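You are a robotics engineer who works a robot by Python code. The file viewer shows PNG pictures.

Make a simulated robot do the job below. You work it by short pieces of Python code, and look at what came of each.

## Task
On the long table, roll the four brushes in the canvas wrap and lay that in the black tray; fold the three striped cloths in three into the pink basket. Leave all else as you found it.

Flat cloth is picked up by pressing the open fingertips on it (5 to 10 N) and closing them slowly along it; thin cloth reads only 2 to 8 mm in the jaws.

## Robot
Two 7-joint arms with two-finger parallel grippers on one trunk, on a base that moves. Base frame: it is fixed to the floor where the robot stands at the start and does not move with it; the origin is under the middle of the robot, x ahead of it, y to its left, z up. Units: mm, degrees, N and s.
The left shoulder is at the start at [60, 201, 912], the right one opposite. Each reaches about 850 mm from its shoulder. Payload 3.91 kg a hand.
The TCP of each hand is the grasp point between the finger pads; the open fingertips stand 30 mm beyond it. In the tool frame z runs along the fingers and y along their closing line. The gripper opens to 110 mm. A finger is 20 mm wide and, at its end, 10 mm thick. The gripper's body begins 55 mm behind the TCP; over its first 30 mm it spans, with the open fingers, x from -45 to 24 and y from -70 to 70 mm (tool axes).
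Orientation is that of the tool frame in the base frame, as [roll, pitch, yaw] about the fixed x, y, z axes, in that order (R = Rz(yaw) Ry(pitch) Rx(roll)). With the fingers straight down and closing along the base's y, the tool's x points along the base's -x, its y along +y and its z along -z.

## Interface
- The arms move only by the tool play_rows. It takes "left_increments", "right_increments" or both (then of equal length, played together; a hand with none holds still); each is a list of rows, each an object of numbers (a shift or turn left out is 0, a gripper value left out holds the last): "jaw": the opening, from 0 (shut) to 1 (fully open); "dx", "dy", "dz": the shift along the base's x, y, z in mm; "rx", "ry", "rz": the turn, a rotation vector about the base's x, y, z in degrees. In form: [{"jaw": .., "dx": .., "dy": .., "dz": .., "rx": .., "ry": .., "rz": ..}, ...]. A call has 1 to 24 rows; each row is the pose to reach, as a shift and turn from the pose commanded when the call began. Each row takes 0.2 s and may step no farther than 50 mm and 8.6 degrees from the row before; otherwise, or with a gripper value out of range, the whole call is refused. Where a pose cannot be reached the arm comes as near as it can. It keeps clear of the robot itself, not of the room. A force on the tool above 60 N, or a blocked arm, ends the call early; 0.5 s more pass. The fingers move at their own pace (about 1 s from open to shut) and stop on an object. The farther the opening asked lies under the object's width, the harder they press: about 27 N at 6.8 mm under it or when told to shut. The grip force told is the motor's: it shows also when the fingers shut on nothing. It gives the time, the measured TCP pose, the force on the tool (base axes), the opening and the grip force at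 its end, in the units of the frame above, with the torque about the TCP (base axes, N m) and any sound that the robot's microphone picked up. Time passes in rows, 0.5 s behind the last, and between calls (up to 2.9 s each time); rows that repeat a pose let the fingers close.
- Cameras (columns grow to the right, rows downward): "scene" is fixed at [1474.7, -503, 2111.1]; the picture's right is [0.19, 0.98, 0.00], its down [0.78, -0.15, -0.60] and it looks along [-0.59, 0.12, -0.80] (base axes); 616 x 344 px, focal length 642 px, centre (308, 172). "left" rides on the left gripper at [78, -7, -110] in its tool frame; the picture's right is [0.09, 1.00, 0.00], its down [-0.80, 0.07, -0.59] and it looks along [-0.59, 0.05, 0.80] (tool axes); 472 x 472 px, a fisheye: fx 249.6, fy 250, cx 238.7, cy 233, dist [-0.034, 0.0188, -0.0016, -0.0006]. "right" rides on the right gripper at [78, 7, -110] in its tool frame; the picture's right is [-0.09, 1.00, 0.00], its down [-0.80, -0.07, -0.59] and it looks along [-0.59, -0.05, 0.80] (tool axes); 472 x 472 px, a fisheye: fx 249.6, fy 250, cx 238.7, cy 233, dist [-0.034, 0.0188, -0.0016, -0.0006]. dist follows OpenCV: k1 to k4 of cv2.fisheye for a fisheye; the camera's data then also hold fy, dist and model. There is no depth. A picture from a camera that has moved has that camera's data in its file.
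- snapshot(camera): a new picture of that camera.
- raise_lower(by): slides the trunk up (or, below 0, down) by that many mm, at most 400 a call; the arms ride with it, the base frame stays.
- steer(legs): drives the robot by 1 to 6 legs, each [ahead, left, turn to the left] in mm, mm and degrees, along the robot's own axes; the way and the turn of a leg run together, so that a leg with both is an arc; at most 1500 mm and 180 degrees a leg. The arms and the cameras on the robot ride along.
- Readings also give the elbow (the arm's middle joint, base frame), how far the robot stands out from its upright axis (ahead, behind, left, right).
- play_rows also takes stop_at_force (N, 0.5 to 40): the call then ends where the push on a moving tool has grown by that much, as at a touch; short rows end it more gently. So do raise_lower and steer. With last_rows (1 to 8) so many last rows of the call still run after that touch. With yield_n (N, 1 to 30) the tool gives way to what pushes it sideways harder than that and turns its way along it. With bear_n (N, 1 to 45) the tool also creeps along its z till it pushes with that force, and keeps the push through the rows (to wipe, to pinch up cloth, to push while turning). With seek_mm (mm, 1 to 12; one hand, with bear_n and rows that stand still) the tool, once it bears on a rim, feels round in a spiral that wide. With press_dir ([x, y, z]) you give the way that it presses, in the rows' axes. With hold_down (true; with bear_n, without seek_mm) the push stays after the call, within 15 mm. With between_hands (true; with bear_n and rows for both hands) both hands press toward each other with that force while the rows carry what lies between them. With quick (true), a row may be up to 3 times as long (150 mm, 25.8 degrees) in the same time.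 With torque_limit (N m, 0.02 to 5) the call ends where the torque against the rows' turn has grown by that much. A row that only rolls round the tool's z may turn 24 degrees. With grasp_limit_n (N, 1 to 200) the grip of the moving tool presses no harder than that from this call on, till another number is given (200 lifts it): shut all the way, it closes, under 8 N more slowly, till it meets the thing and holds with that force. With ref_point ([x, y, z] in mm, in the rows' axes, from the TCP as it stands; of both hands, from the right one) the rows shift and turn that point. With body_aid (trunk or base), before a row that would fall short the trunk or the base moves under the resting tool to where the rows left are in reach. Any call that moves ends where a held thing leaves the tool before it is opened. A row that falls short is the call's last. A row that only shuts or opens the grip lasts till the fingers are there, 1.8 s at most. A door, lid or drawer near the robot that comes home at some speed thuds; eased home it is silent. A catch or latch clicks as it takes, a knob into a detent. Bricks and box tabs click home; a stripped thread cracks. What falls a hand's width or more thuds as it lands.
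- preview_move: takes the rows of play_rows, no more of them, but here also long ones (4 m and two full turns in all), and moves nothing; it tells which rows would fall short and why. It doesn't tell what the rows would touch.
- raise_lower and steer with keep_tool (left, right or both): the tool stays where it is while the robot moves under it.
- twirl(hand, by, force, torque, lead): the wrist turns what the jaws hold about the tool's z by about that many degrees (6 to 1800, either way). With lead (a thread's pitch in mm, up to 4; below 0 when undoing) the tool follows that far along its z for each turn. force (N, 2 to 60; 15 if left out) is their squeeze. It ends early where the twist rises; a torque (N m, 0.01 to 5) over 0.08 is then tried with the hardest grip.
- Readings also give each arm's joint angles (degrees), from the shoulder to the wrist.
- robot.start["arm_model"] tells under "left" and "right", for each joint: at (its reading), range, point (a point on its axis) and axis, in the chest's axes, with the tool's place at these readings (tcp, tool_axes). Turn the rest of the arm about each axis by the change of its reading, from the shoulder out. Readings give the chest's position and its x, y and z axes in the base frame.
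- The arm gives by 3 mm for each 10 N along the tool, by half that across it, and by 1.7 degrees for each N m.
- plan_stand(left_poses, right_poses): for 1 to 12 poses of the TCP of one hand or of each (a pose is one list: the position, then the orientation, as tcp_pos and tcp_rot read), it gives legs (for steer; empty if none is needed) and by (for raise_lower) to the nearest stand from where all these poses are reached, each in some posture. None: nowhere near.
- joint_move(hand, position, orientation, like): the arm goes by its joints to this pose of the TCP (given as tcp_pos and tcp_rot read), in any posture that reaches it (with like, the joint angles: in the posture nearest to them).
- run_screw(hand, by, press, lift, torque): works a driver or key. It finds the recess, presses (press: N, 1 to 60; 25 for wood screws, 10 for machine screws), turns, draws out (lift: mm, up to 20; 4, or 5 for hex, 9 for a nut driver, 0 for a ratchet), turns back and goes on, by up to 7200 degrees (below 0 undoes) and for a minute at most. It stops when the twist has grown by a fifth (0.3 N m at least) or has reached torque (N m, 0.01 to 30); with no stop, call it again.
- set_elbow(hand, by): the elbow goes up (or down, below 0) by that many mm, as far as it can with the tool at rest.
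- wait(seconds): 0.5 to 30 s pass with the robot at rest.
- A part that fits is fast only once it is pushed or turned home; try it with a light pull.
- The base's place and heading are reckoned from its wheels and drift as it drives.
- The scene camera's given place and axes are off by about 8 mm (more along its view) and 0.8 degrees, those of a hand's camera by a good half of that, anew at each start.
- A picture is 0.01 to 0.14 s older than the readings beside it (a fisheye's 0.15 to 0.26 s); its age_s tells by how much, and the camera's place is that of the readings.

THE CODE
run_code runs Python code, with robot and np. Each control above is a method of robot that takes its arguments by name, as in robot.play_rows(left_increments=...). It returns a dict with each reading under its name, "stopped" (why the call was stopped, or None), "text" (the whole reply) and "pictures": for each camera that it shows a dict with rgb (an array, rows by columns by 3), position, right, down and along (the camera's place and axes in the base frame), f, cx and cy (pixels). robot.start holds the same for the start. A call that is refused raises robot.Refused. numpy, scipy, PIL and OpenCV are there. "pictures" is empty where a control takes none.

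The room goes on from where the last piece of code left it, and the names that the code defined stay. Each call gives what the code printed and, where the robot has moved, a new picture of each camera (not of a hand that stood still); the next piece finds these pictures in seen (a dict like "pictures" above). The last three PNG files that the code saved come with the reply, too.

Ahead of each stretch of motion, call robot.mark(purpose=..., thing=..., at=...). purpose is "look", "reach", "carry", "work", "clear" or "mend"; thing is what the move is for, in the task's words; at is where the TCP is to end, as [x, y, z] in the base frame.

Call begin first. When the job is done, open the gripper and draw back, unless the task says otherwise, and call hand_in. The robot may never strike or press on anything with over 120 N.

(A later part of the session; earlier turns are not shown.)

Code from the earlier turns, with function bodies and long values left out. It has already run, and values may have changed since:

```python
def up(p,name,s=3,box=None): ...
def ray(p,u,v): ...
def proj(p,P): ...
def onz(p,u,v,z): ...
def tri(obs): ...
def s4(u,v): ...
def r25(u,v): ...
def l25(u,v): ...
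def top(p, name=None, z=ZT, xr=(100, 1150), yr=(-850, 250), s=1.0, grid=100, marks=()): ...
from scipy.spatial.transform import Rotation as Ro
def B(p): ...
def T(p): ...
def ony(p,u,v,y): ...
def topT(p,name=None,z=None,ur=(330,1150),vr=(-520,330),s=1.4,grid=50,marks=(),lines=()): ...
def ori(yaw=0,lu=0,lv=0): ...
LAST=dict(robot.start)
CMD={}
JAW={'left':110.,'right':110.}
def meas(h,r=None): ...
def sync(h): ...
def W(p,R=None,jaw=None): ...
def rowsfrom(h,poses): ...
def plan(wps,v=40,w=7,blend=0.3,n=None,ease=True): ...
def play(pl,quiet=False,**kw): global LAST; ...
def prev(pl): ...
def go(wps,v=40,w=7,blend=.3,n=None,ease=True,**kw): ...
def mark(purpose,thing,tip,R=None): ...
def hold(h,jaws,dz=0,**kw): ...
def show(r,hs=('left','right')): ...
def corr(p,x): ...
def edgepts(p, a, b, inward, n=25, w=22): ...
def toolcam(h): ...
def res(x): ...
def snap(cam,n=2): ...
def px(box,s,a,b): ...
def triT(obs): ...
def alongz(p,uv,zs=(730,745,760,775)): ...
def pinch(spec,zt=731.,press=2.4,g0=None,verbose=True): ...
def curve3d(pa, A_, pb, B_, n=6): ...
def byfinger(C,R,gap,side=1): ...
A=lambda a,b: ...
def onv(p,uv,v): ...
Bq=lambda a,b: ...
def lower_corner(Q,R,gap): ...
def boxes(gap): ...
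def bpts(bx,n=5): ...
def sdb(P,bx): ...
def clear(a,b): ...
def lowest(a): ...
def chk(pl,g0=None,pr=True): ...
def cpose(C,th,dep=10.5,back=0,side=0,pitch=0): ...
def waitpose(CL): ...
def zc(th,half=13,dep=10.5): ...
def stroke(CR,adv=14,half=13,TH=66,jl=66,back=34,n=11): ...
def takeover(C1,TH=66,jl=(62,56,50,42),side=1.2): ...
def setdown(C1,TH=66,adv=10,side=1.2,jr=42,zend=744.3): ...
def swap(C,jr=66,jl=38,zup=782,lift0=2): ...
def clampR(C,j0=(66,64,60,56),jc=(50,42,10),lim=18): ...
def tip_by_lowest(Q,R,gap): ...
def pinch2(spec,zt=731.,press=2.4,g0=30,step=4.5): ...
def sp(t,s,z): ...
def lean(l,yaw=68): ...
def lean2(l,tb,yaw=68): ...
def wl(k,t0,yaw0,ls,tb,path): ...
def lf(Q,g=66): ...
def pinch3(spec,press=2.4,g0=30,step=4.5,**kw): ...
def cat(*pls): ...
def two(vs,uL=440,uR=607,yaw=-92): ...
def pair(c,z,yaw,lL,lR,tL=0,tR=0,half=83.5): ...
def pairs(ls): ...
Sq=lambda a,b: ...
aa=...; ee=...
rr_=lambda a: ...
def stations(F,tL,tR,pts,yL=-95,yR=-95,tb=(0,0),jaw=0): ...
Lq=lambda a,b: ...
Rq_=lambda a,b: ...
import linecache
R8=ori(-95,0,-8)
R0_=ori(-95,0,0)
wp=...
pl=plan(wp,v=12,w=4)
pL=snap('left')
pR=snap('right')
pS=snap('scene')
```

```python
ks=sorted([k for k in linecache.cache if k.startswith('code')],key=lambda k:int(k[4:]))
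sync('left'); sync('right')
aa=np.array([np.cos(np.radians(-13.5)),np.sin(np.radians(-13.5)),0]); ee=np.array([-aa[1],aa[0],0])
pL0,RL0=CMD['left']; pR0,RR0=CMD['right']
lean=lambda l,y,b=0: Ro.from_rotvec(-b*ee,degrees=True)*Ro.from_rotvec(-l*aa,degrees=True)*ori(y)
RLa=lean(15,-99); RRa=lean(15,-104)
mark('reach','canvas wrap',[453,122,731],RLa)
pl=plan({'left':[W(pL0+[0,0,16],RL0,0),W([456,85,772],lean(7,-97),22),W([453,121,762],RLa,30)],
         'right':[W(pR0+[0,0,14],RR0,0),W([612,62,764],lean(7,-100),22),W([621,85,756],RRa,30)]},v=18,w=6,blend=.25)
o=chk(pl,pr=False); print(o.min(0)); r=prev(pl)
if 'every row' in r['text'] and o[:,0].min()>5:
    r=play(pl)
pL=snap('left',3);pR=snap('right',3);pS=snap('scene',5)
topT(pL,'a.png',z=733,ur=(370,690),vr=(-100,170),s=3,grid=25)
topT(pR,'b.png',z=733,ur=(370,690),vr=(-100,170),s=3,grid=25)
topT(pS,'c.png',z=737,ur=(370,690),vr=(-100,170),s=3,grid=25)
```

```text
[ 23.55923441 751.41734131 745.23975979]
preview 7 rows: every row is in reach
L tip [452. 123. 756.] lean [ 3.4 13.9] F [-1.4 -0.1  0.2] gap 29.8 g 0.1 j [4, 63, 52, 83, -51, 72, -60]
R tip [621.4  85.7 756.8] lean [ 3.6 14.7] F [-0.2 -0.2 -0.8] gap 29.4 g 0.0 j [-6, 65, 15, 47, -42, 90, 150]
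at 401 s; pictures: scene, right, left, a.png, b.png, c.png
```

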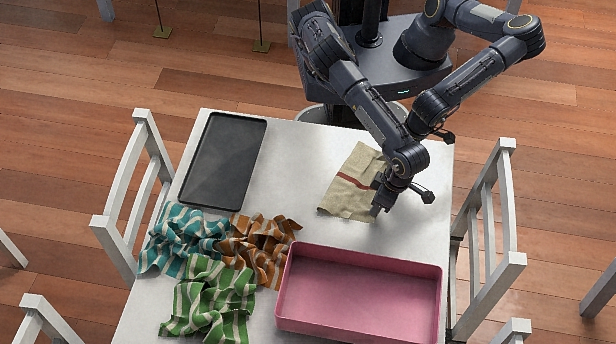

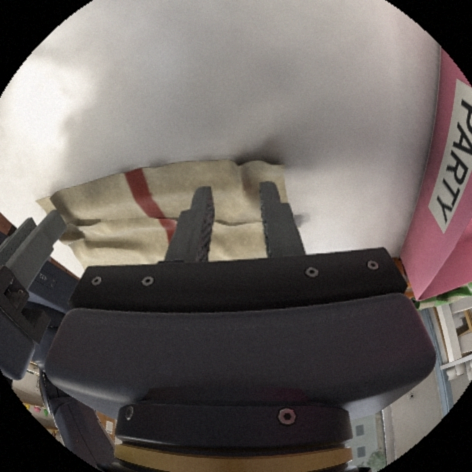

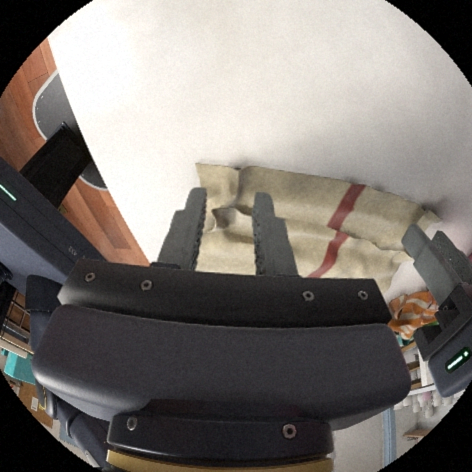

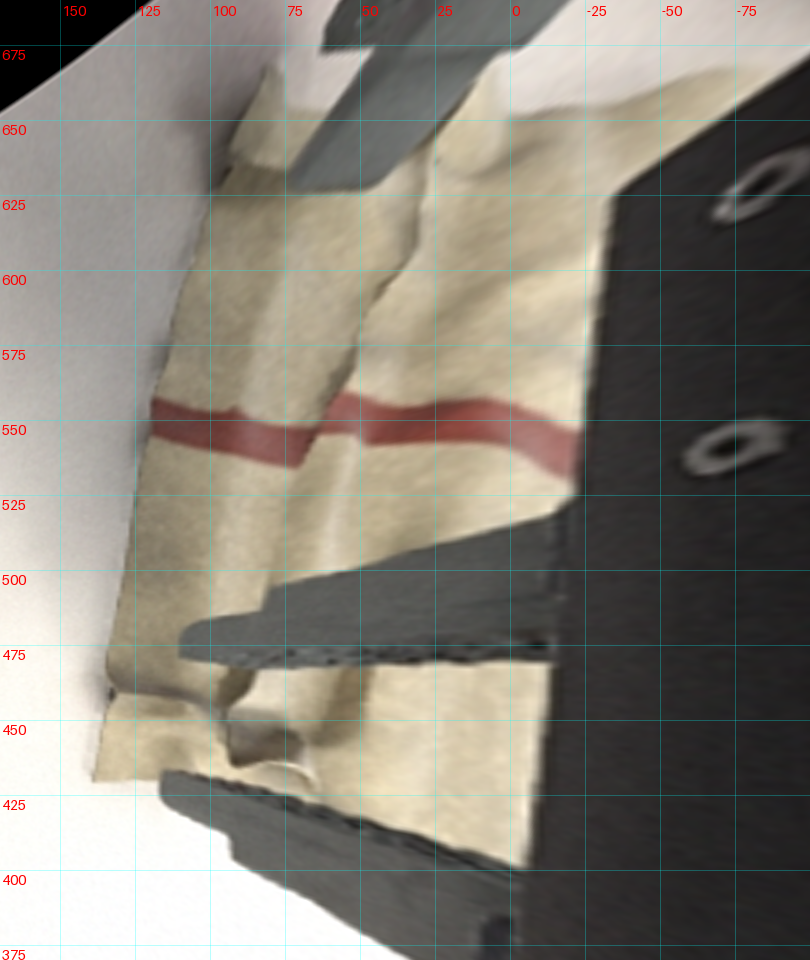

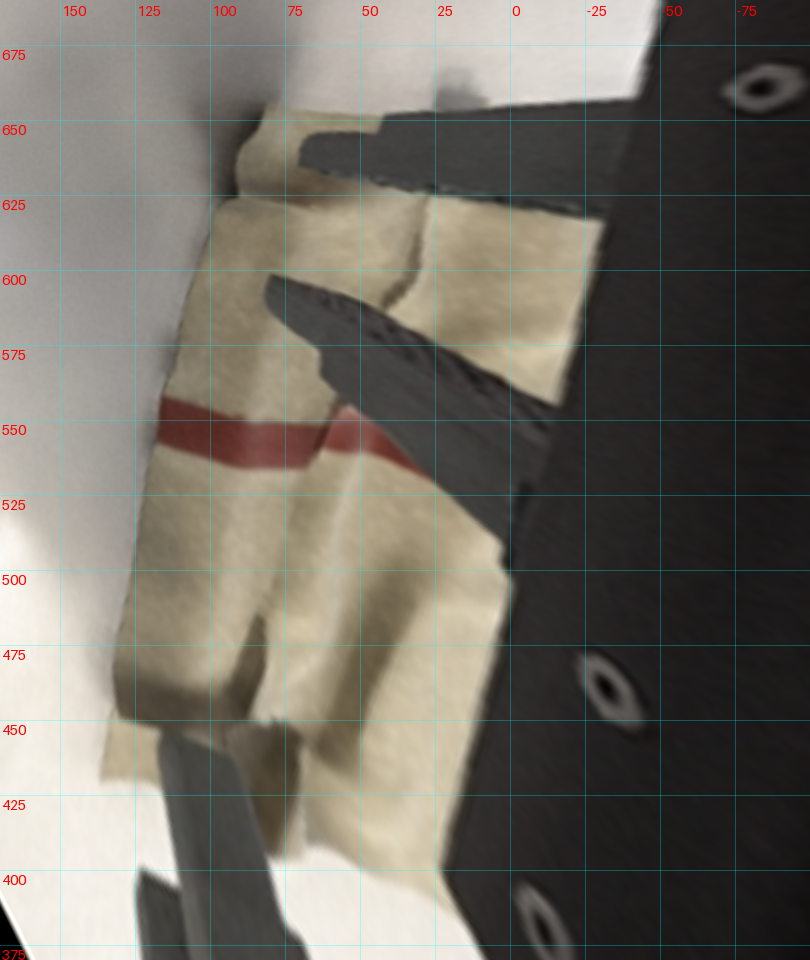

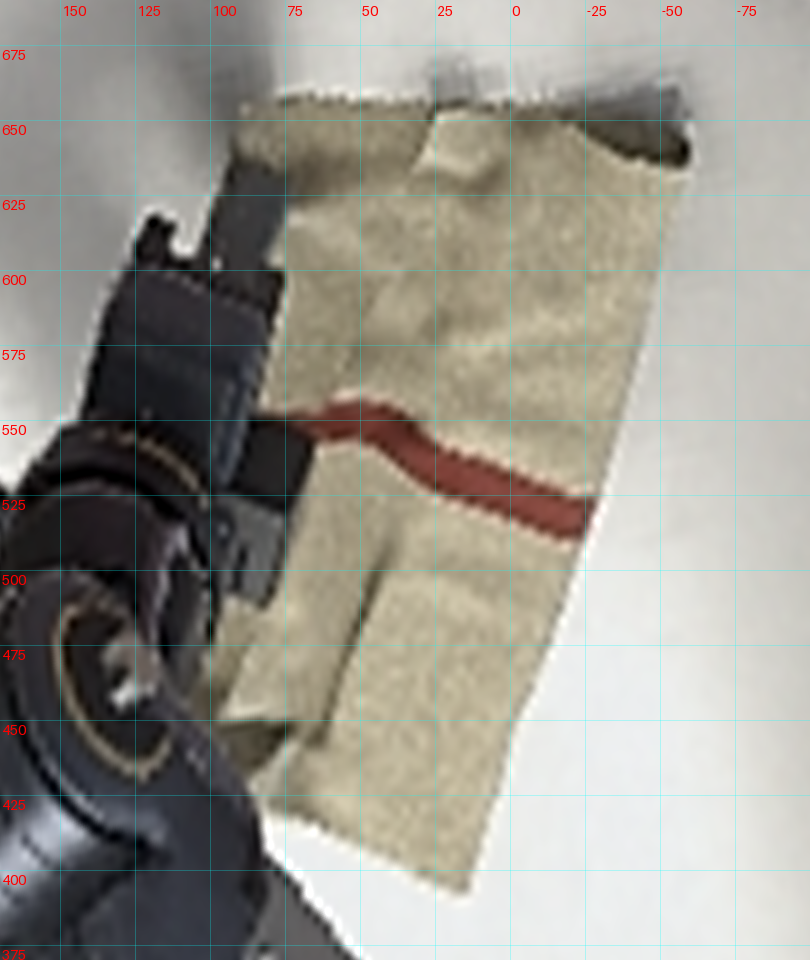

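```python
sync('left'); sync('right')
aa=np.array([np.cos(np.radians(-14.5)),np.sin(np.radians(-14.5)),0]); ee=np.array([-aa[1],aa[0],0])
RLa=ori(-99); RRa=ori(-106)
pp=pinch3({'left':(469,127,731.,RLa,1),'right':(615,92.5,731.,RRa,-1)},g0=29)
pa=plan({h:[W(pp[h][0][0]+[0,0,7],pp[h][0][1],29)] for h in pp},v=14,w=6)
print(chk(cat(pa,pp),pr=False).min(0))
r=play(cat(pa,pp),grasp_limit_n=200)
if min(r['left_finger_gap'],r['right_finger_gap'])>1.3:
    qL,qR=CMD['left'][0].copy(),CMD['right'][0].copy(); qL[2]=qR[2]=731
    w={'left':[W(qL-8*ee+[0,0,20],RLa,0),W(qL-32*ee+[0,0,46],lean(-6,-101),0),W(qL-60*ee+[0,0,66],lean(-12,-103),0)],
       'right':[W(qR-8*ee-1*aa+[0,0,20],RRa,0),W(qR-34*ee-2*aa+[0,0,48],lean(-6,-105),0),W(qR-66*ee-3*aa+[0,0,66],lean(-12,-104),0)]}
    pl=plan(w,v=14,w=6,blend=.25); r=prev(pl); o=chk(pl,pr=False); print(o.min(0))
    if 'every row' in r['text'] and o[:,0].min()>5:
        mark('work','canvas wrap',pl['left'][-1][0],pl['left'][-1][1]); r=play(pl)
pL=snap('left',2);pR=snap('right',2);pS=snap('scene',5)
up(pR,'a.png',3,(10,60,340,280)); up(pL,'c.png',3,(130,60,460,280)); up(pS,'s.png',6,(290,110,440,240))
```

```text
[ 30.12114358 728.48       728.48      ]
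L tip [468.3 127.3 731.1] lean [0.1 0.2] F [-1.6  0.6  6.4] gap 1.9 g 27.5 j [-5, 65, 45, 81, -60, 73, -53]
R tip [617.3  91.1 731.2] lean [-0.1 -0.2] F [ 1.  -0.8  5.2] gap 1.9 g 27.2 j [2, 58, 21, 64, -40, 69, 155]
preview 9 rows: every row is in reach
[ 29.09058772 735.2164827  735.2164827 ]
L tip [453.   69.3 797.8] lean [ -3.2 -11.7] F [ 0.9  0.1 -0.4] gap 1.9 g 26.7 j [-21, 62, 43, 78, -61, 85, -47]
R tip [596.9  28.2 796.7] lean [ -3.2 -11.6] F [-0.3 -0.1 -0.7] gap 1.9 g 27.0 j [15, 40, 27, 82, -33, 59, 146]
at 408 s; pictures: scene, right, left, a.png, c.png, s.png
```

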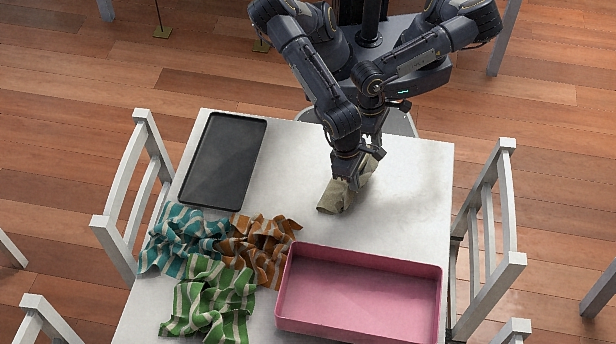

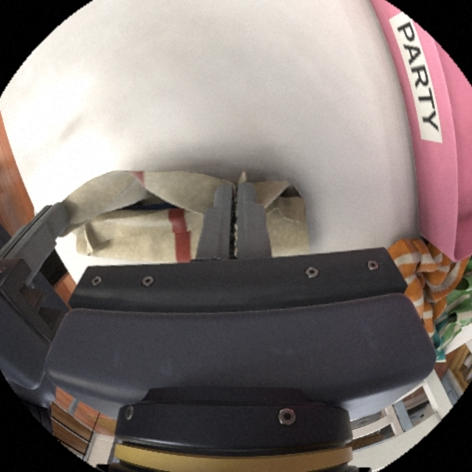

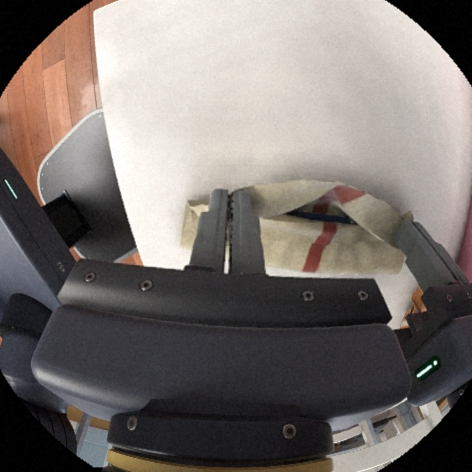

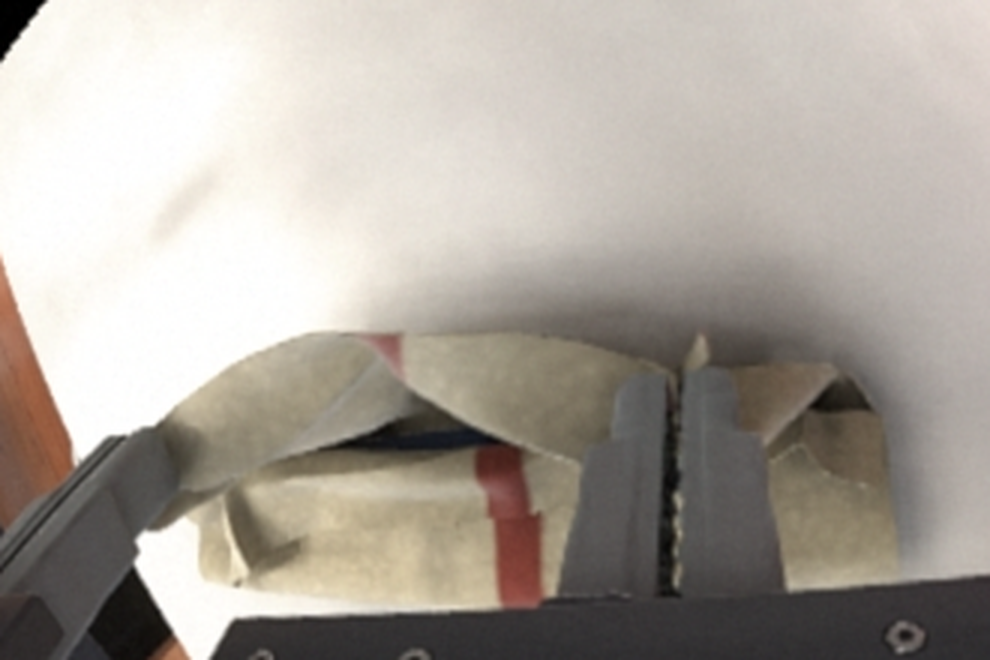

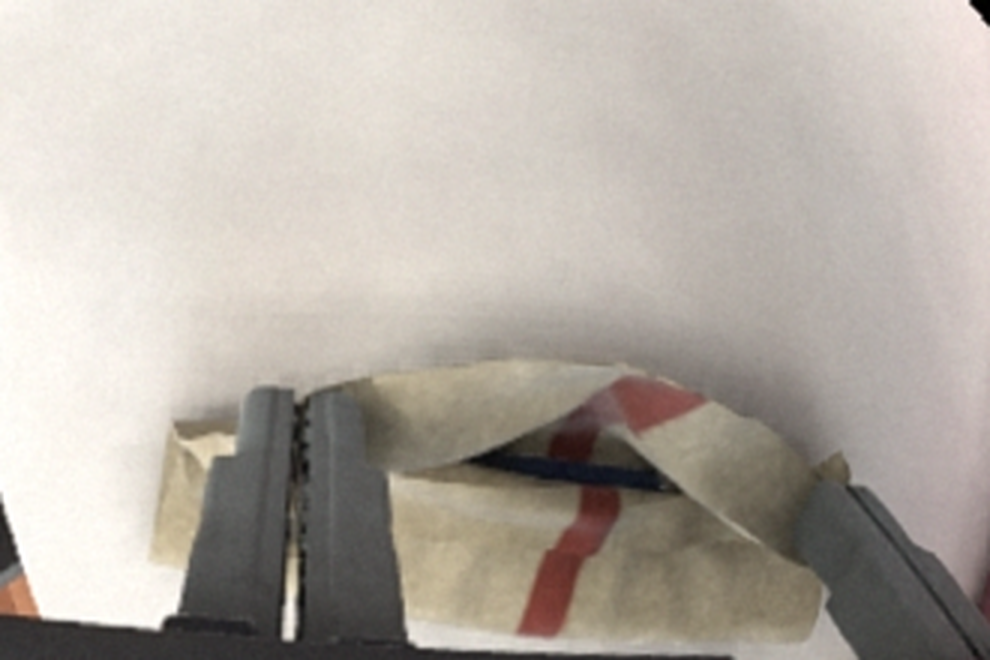

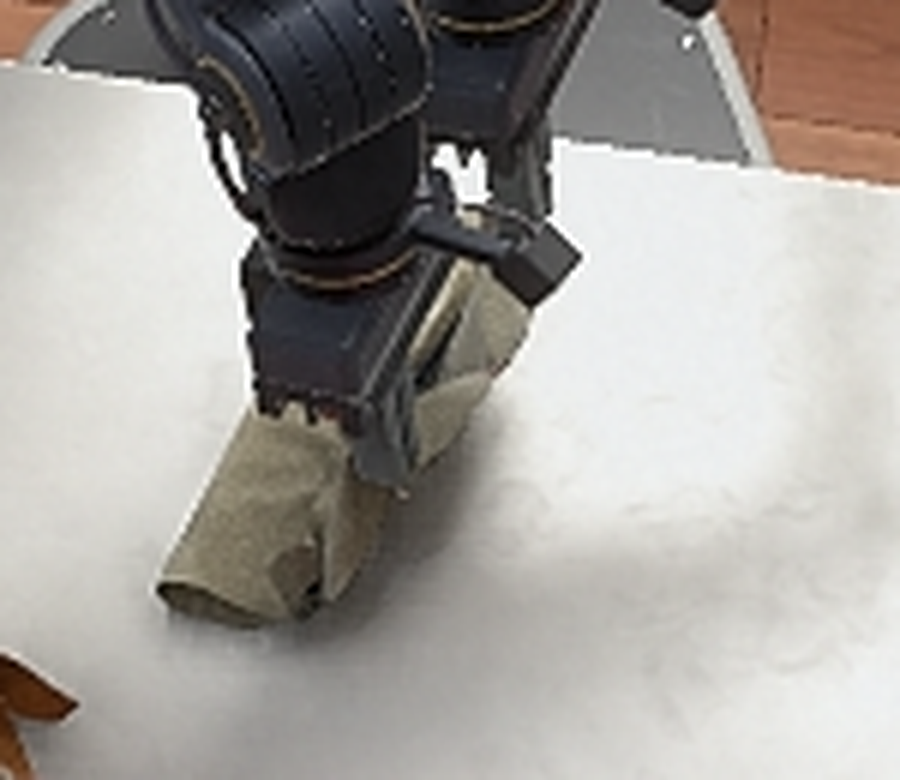

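```python
Lq=lambda a,b:(pL,px((130,60),3,a,b)); Rq_=lambda a,b:(pR,px((10,60),3,a,b))
print('right fold',triT([Lq(537,632),Rq_(520,604)]))
print('hem edge',triT([Lq(565,550),Rq_(515,515)]))
print('inner fold',triT([Lq(602,490),Rq_(498,449)]))
print('outer edge mid',triT([Lq(618,378),Rq_(355,337)]),triT([Lq(640,435),Rq_(402,375)]))
for q in [(480,460),(600,473),(670,485)]: print('blue',alongz(pL,Lq(*q)[1],(737,743,750)))
for q in [(330,447),(490,437)]: print('blue R',alongz(pR,Rq_(*q)[1],(737,743,750)))
topT(pL,'a.png',z=743,ur=(370,690),vr=(-100,170),s=3,grid=25)
topT(pR,'b.png',z=743,ur=(370,690),vr=(-100,170),s=3,grid=25)
topT(pS,'c.png',z=740,ur=(370,690),vr=(-100,170),s=3,grid=25)
```

```text
right fold (array([521.3, -27.7, 750.9]), [0.3, 0.3])
hem edge (array([5.318e+02, 3.000e-01, 7.474e+02]), [0.4, 0.4])
inner fold (array([539.9,  24.6, 758.4]), [1.0, 1.0])
outer edge mid (array([530.6,  69.8, 792.8]), [0.5, 0.5]) (array([537.2,  55.6, 792.1]), [0.7, 0.7])
blue [[507.0, 32.0, 737.0], [505.0, 34.0, 743.0], [504.0, 37.0, 750.0]]
blue [[548.0, 22.0, 737.0], [545.0, 24.0, 743.0], [543.0, 28.0, 750.0]]
blue [[575.0, 14.0, 737.0], [572.0, 17.0, 743.0], [568.0, 20.0, 750.0]]
blue R [[476.0, 41.0, 737.0], [479.0, 41.0, 743.0], [484.0, 42.0, 750.0]]
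blue R [[531.0, 23.0, 737.0], [533.0, 25.0, 743.0], [536.0, 26.0, 750.0]]
at 408 s; pictures: a.png, b.png, c.png
```

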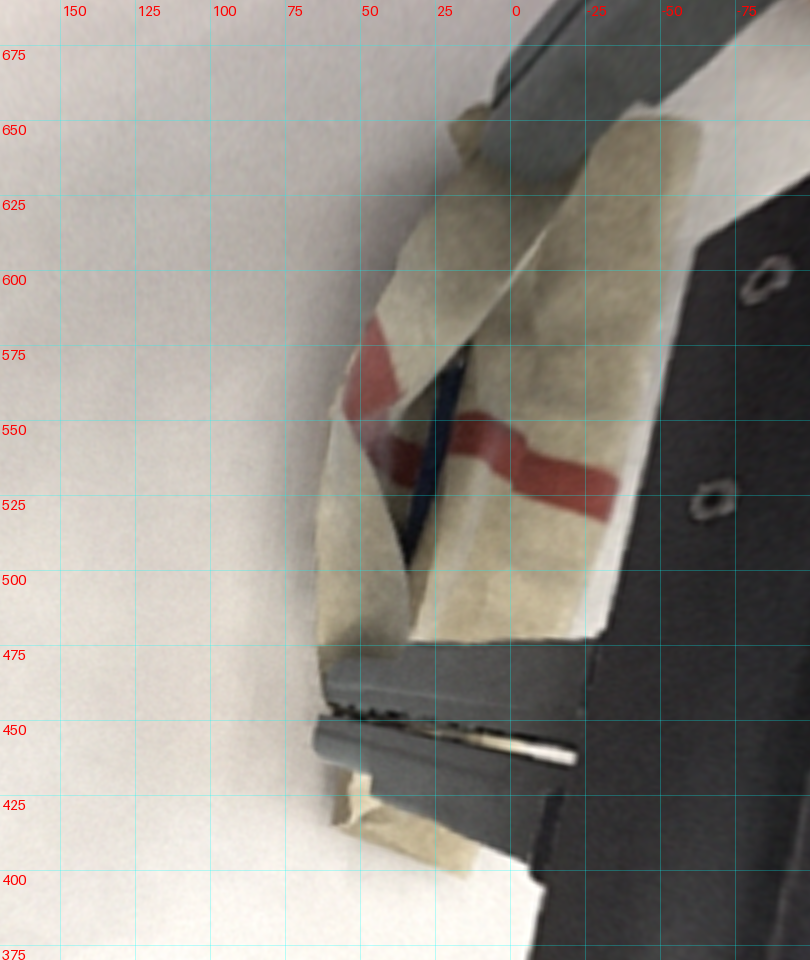

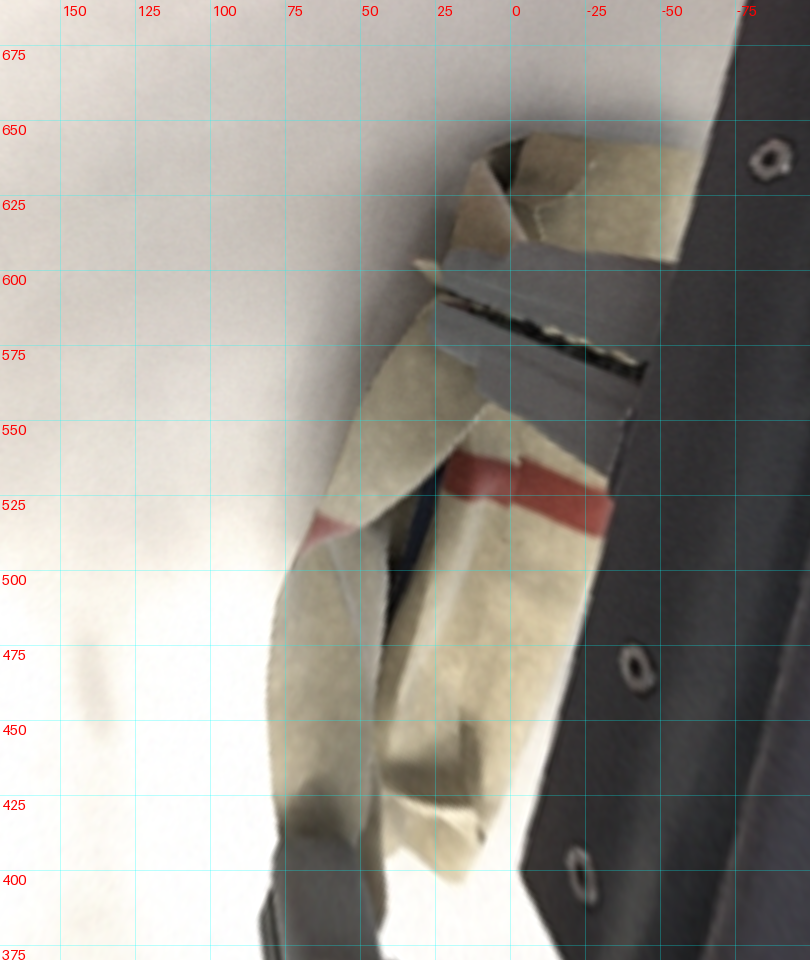

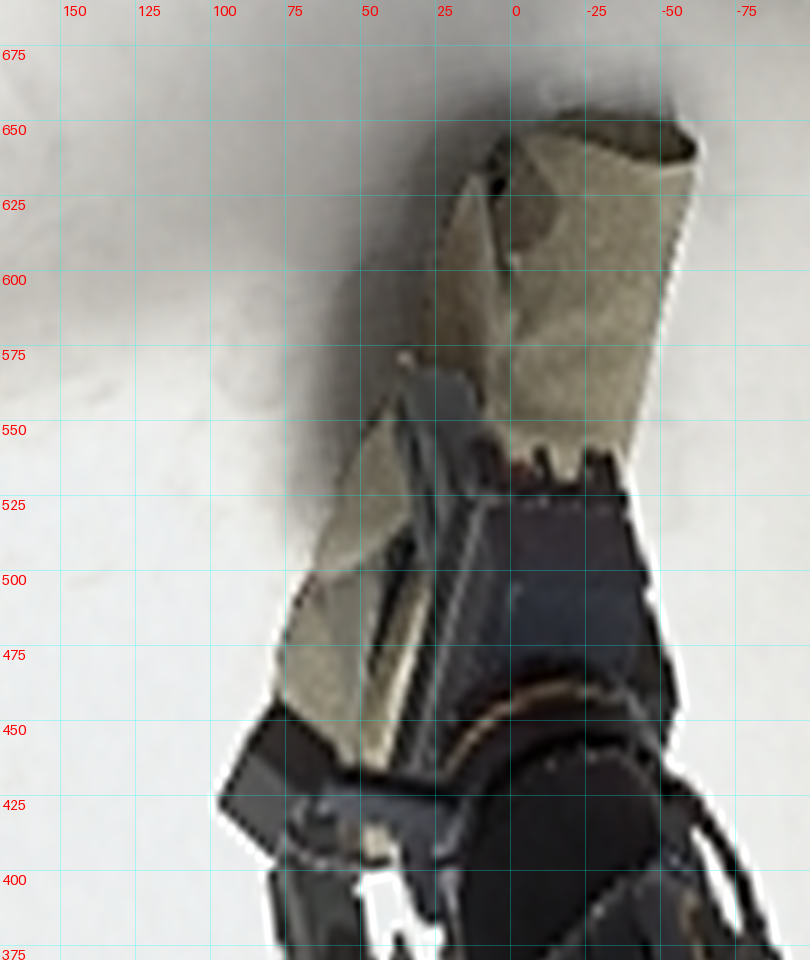

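```python
sync('left'); sync('right')
(qL,RL0),(qR,RR0)=CMD['left'],CMD['right']
mark('mend','canvas wrap',qL-24*ee+[0,0,20],RL0)
pl=plan({'left':[W(qL-24*ee+[0,0,20],RL0,0)],'right':[W(qR-18*ee+1*aa+[0,0,14],RR0,0)]},v=9,w=6)
r=prev(pl); o=chk(pl,pr=False); print(o.min(0))
if 'every row' in r['text'] and o[:,0].min()>5: r=play(pl)
pL=snap('left',2);pR=snap('right',2);pS=snap('scene',5)
up(pR,'a.png',3,(10,60,340,280)); up(pL,'c.png',3,(130,60,460,280)); up(pS,'s.png',6,(290,110,440,240))
```

```text
preview 6 rows: every row is in reach
[ 28.98943824 797.98759001 796.21315951]
L tip [446.8  46.3 817.7] lean [ -3.2 -11.7] F [ 0.9 -0.1 -0.5] gap 1.9 g 26.8 j [-24, 62, 45, 76, -60, 88, -46]
R tip [592.7  11.4 810.3] lean [ -3.2 -11.6] F [-0.1  0.2 -0.7] gap 1.9 g 26.4 j [17, 36, 27, 84, -31, 60, 144]
at 410 s; pictures: scene, right, left, a.png, c.png, s.png
```

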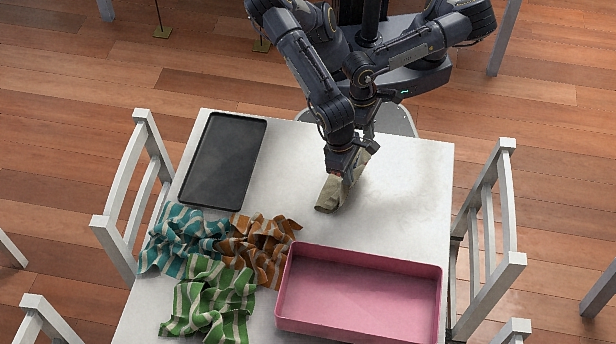

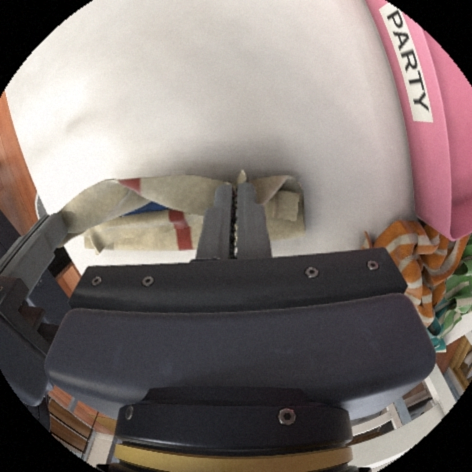

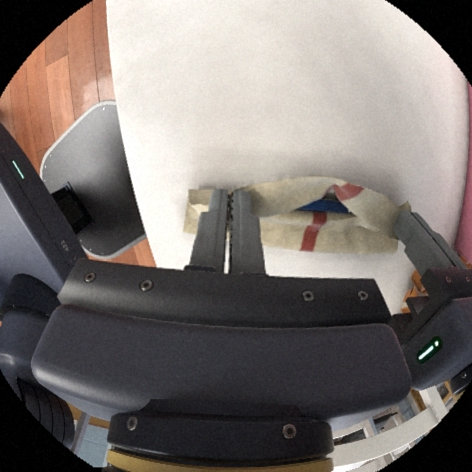

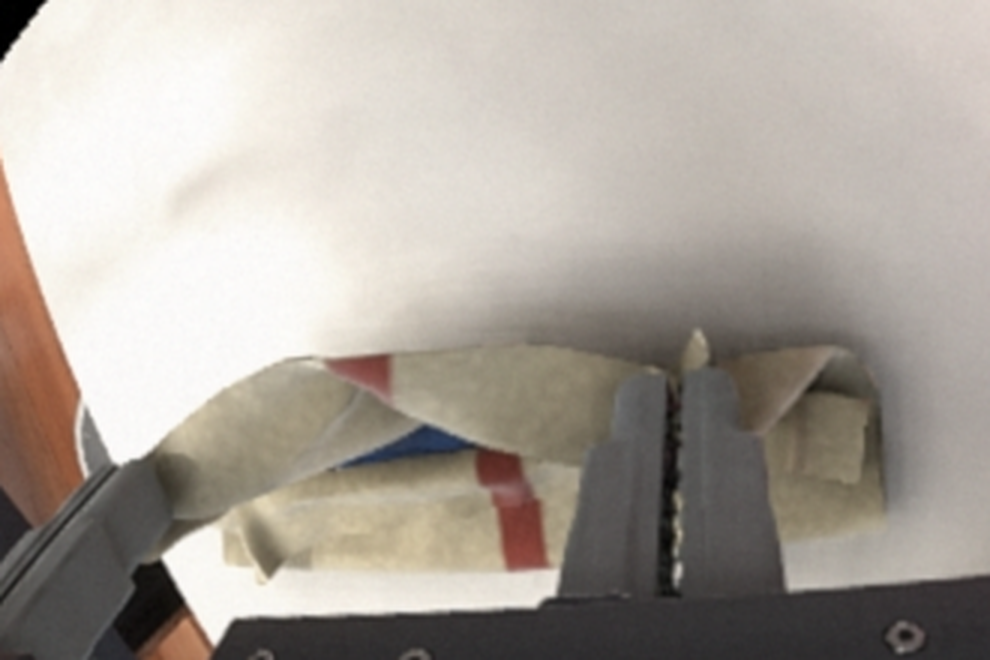

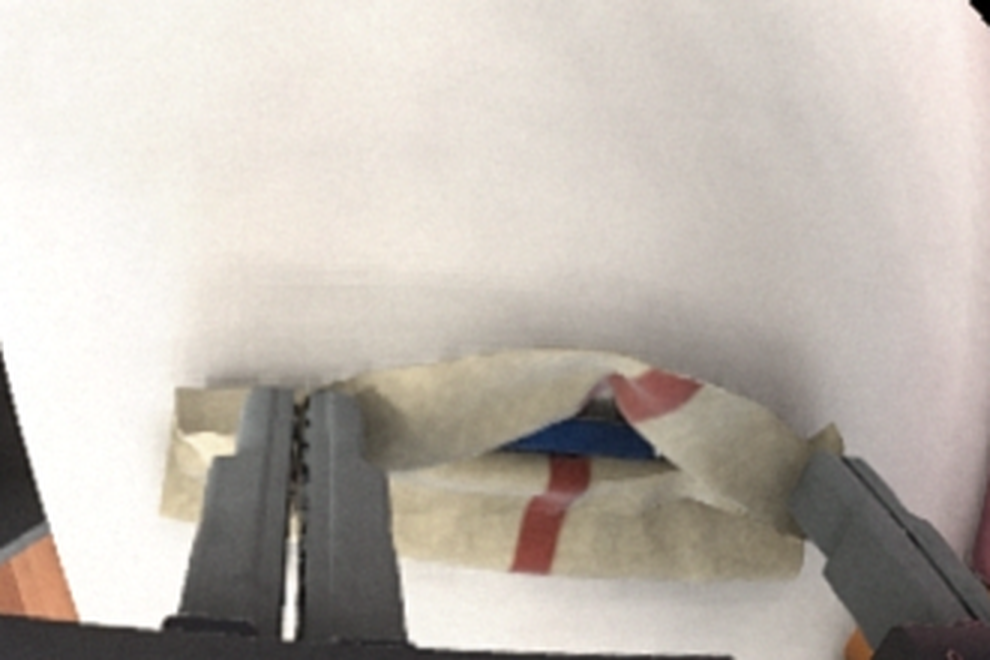

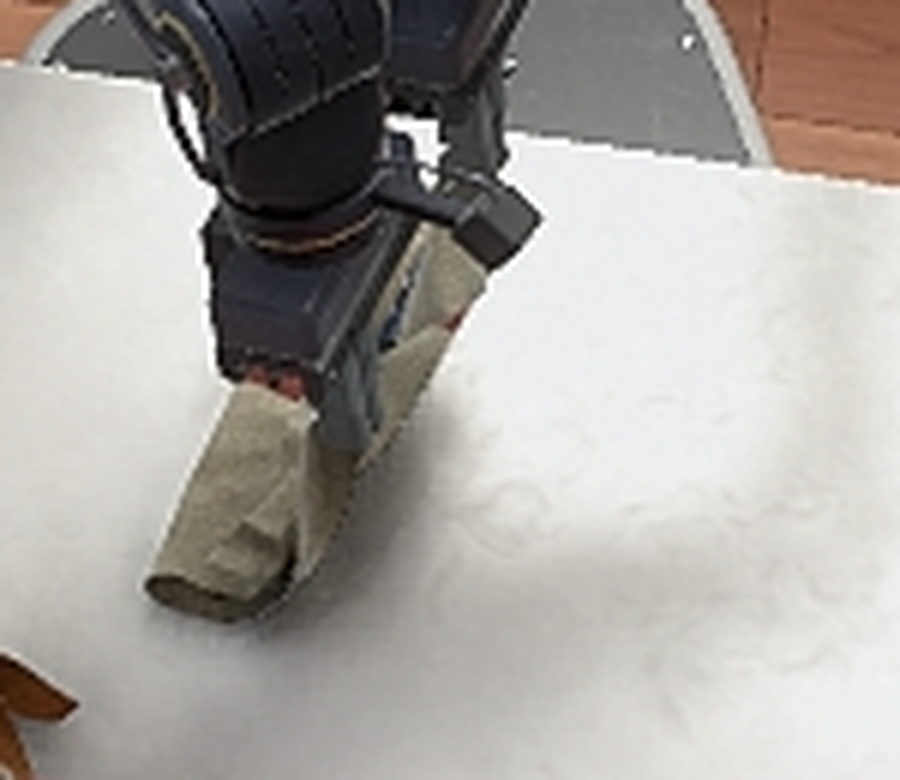

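```python
Lq=lambda a,b:(pL,px((130,60),3,a,b)); Rq_=lambda a,b:(pR,px((10,60),3,a,b))
print('right fold',triT([Lq(530,572),Rq_(527,569)]))
print('hem edge',triT([Lq(555,503),Rq_(515,502)]))
print('inner fold',triT([Lq(572,458),Rq_(497,452)]))
for q in [(530,435),(590,421),(630,423)]: print('blue top edge L',alongz(pL,Lq(*q)[1],(740,750,760,770)))
for q in [(370,452),(420,427)]: print('blue top edge R',alongz(pR,Rq_(*q)[1],(740,750,760,770)))
print('blue S',alongz(pS,px((290,110),6,393,335),(740,750,760,770)),alongz(pS,px((290,110),6,415,280),(740,750,760,770)))
up(pL,'c.png',8,(280,165,380,260)); up(pR,'a.png',8,(200,165,320,260))
topT(pS,'b.png',z=745,ur=(370,690),vr=(-100,170),s=3,grid=25)
```

```text
right fold (array([518.4, -39.7, 749.5]), [0.4, 0.4])
hem edge (array([526.5, -13.8, 752.9]), [1.6, 1.6])
inner fold (array([530.4,   4.7, 759.6]), [1.4, 1.4])
blue top edge L [[522.0, 8.0, 740.0], [519.0, 12.0, 750.0], [516.0, 16.0, 760.0], [514.0, 20.0, 770.0]]
blue top edge L [[544.0, 11.0, 740.0], [541.0, 15.0, 750.0], [537.0, 18.0, 760.0], [533.0, 22.0, 770.0]]
blue top edge L [[560.0, 9.0, 740.0], [556.0, 12.0, 750.0], [551.0, 16.0, 760.0], [547.0, 20.0, 770.0]]
blue top edge R [[479.0, 15.0, 740.0], [485.0, 17.0, 750.0], [490.0, 18.0, 760.0], [496.0, 20.0, 770.0]]
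blue top edge R [[501.0, 16.0, 740.0], [505.0, 18.0, 750.0], [510.0, 19.0, 760.0], [515.0, 21.0, 770.0]]
blue S [[484.0, 19.0, 740.0], [492.0, 19.0, 750.0], [500.0, 19.0, 760.0], [508.0, 20.0, 770.0]] [[450.0, 24.0, 740.0], [459.0, 24.0, 750.0], [467.0, 25.0, 760.0], [475.0, 25.0, 770.0]]
at 410 s; pictures: c.png, a.png, b.png
```

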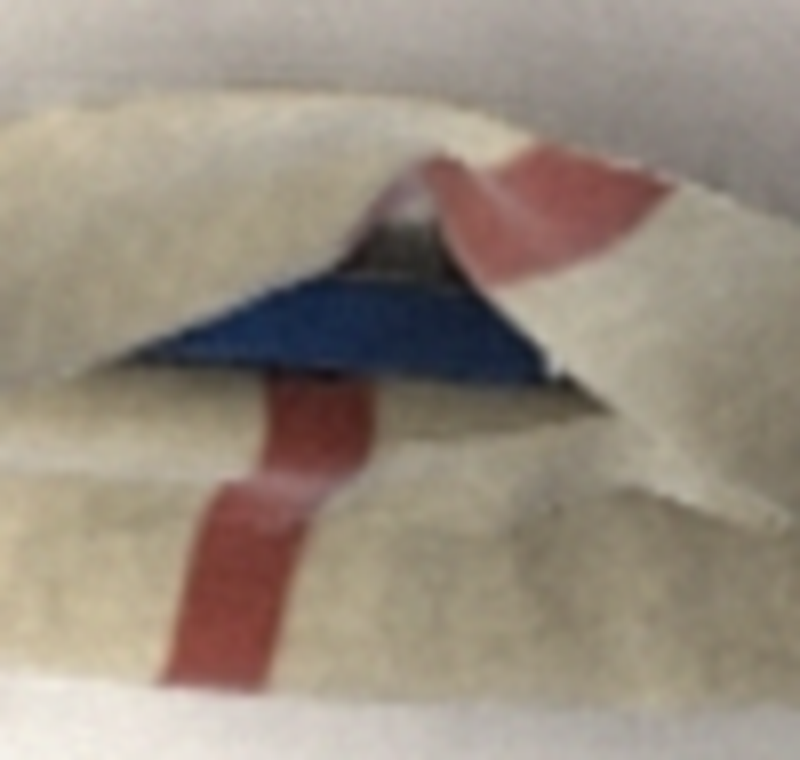

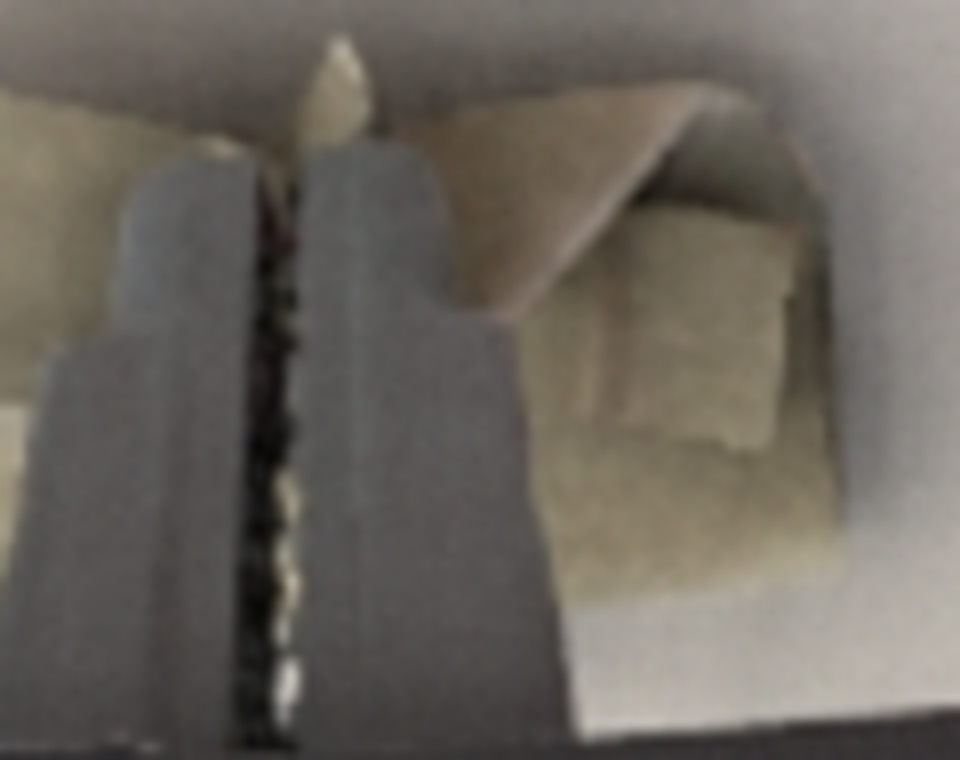

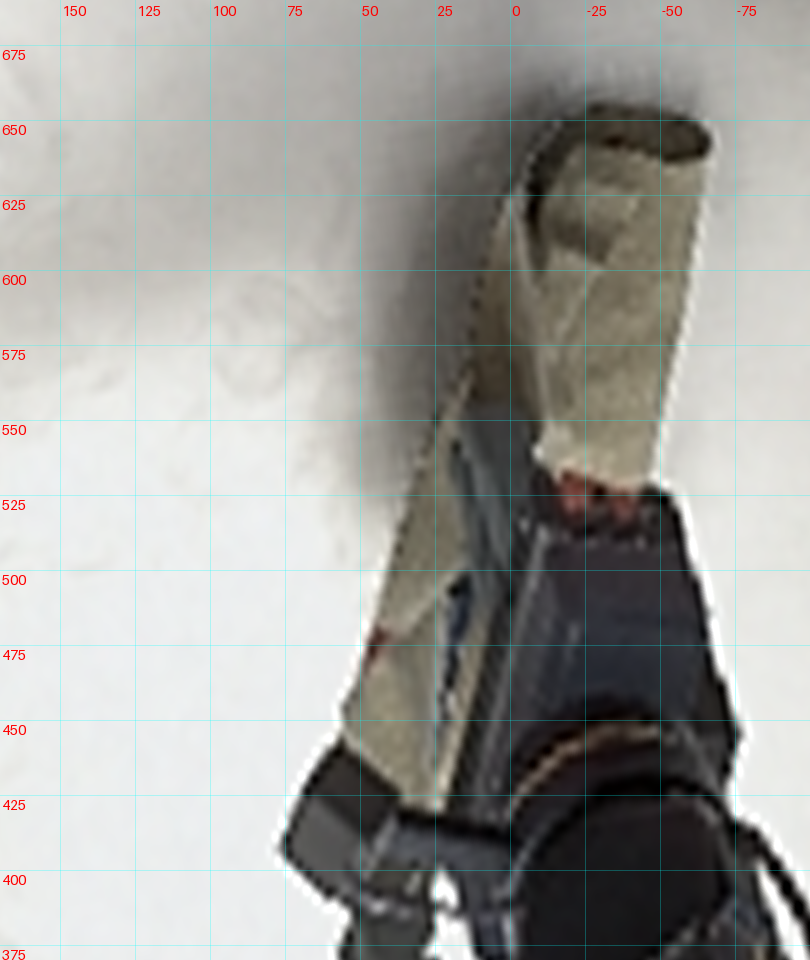

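```python
sync('left'); sync('right')
(qL,RL0),(qR,RR0)=CMD['left'],CMD['right']
pl=plan({'left':[W(qL-17*ee+[0,0,17],RL0,0)],'right':[W(qR-14*ee+[0,0,17],RR0,0)]},v=9,w=6)
r=prev(pl); o=chk(pl,pr=False); print(o.min(0))
if 'every row' in r['text'] and o[:,0].min()>5: r=play(pl)
pL=snap('left',2);pR=snap('right',2);pS=snap('scene',5)
up(pR,'a.png',3,(10,60,340,280)); up(pL,'c.png',3,(130,60,460,280)); up(pS,'s.png',6,(290,110,440,240))
```

```text
preview 5 rows: every row is in reach
[ 29.14454669 818.09350788 810.73646869]
L tip [442.5  30.5 834.5] lean [ -3.2 -11.7] F [ 0.9  0.  -0.7] gap 1.9 g 26.8 j [-26, 62, 46, 73, -59, 90, -46]
R tip [589.7  -2.5 827.3] lean [ -3.2 -11.6] F [-0.2  0.3 -0.5] gap 1.9 g 27.5 j [19, 34, 30, 84, -31, 62, 143]
at 412 s; pictures: scene, right, left, a.png, c.png, s.png
```

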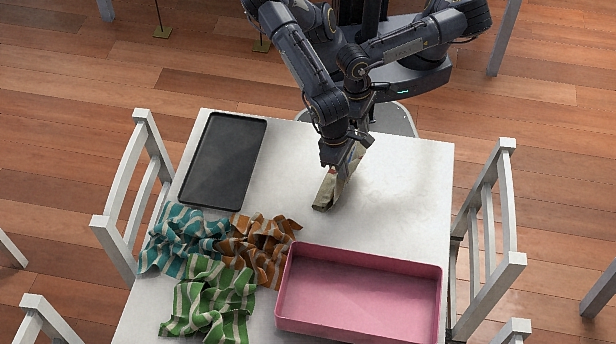

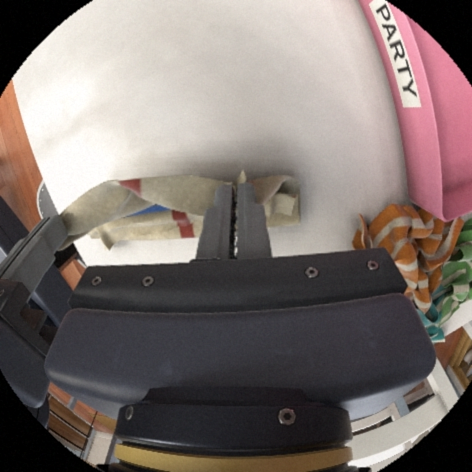

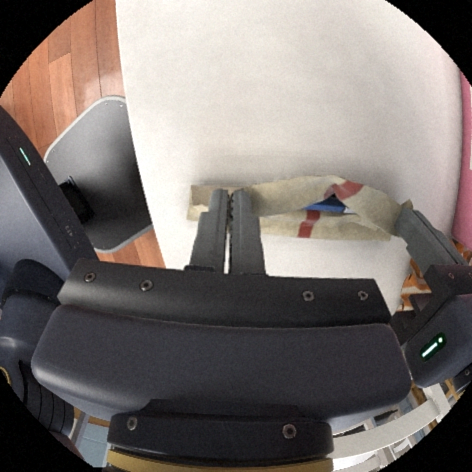

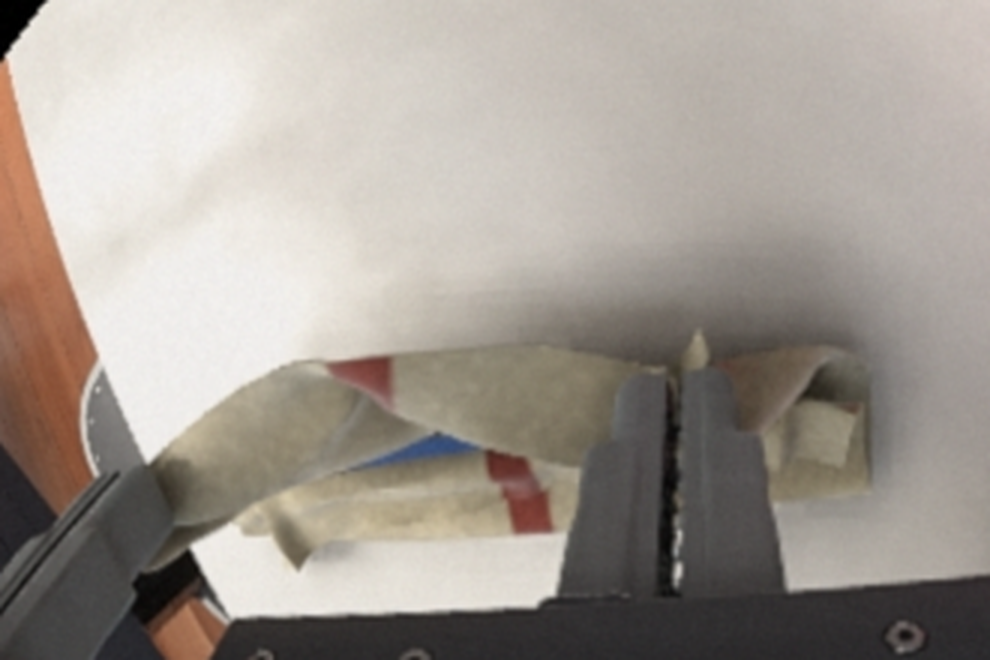

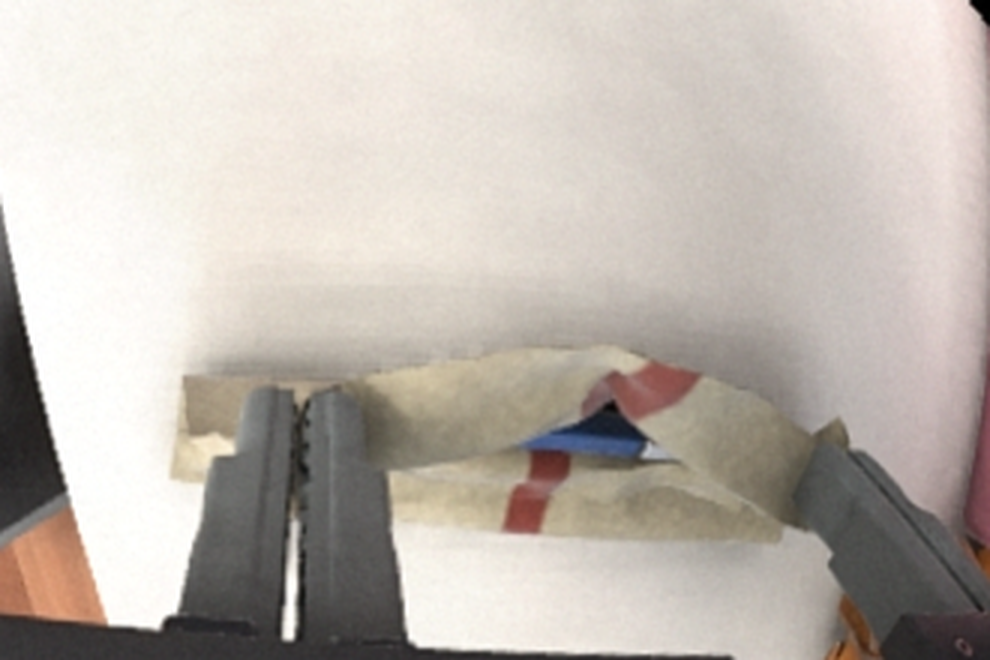

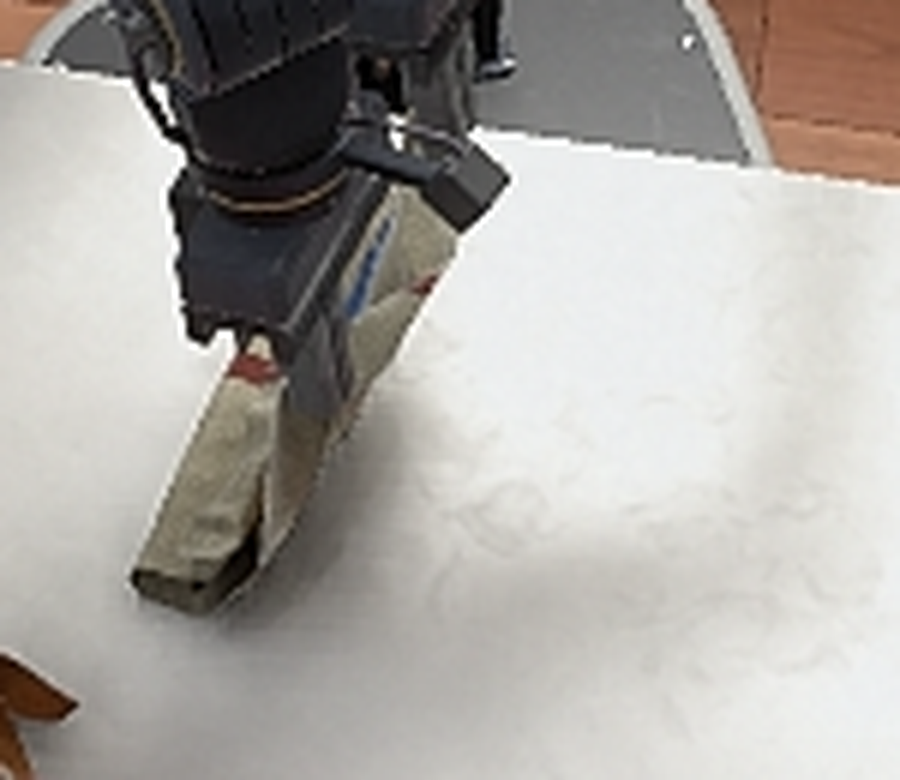

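```python
Lq=lambda a,b:(pL,px((130,60),3,a,b)); Rq_=lambda a,b:(pR,px((10,60),3,a,b))
print('right fold',triT([Lq(520,532),Rq_(533,533)]))
print('hem edge',triT([Lq(535,490),Rq_(525,493)]))
print('inner fold',triT([Lq(550,451),Rq_(505,452)]))
for q in [(540,435),(590,425),(640,437)]: print('blue top edge L',alongz(pL,Lq(*q)[1],(750,760,770,780)))
for q in [(370,462),(430,437)]: print('blue top edge R',alongz(pR,Rq_(*q)[1],(750,760,770,780)))
print('blue S',alongz(pS,px((290,110),6,355,305),(750,760,770,780)),alongz(pS,px((290,110),6,385,230),(750,760,770,780)))
up(pL,'c.png',8,(280,165,380,260)); up(pS,'a.png',14,(305,160,365,220))
topT(pS,'b.png',z=750,ur=(370,690),vr=(-120,150),s=3,grid=25)
```

```text
right fold (array([515.7, -49.5, 747.4]), [0.0, 0.0])
hem edge (array([520.8, -32.6, 750.8]), [0.9, 0.9])
inner fold (array([523.7, -14.4, 760.4]), [0.9, 0.9])
blue top edge L [[524.0, -11.0, 750.0], [521.0, -7.0, 760.0], [518.0, -4.0, 770.0], [515.0, 0.0, 780.0]]
blue top edge L [[543.0, -10.0, 750.0], [539.0, -6.0, 760.0], [535.0, -2.0, 770.0], [531.0, 1.0, 780.0]]
blue top edge L [[563.0, -16.0, 750.0], [558.0, -12.0, 760.0], [554.0, -9.0, 770.0], [549.0, -5.0, 780.0]]
blue top edge R [[470.0, -3.0, 750.0], [476.0, -2.0, 760.0], [482.0, 0.0, 770.0], [488.0, 2.0, 780.0]]
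blue top edge R [[496.0, -3.0, 750.0], [501.0, -2.0, 760.0], [506.0, 0.0, 770.0], [510.0, 2.0, 780.0]]
blue S [[478.0, -0.0, 750.0], [486.0, 0.0, 760.0], [494.0, 1.0, 770.0], [502.0, 1.0, 780.0]] [[432.0, 7.0, 750.0], [440.0, 7.0, 760.0], [449.0, 8.0, 770.0], [457.0, 8.0, 780.0]]
at 412 s; pictures: c.png, a.png, b.png
```

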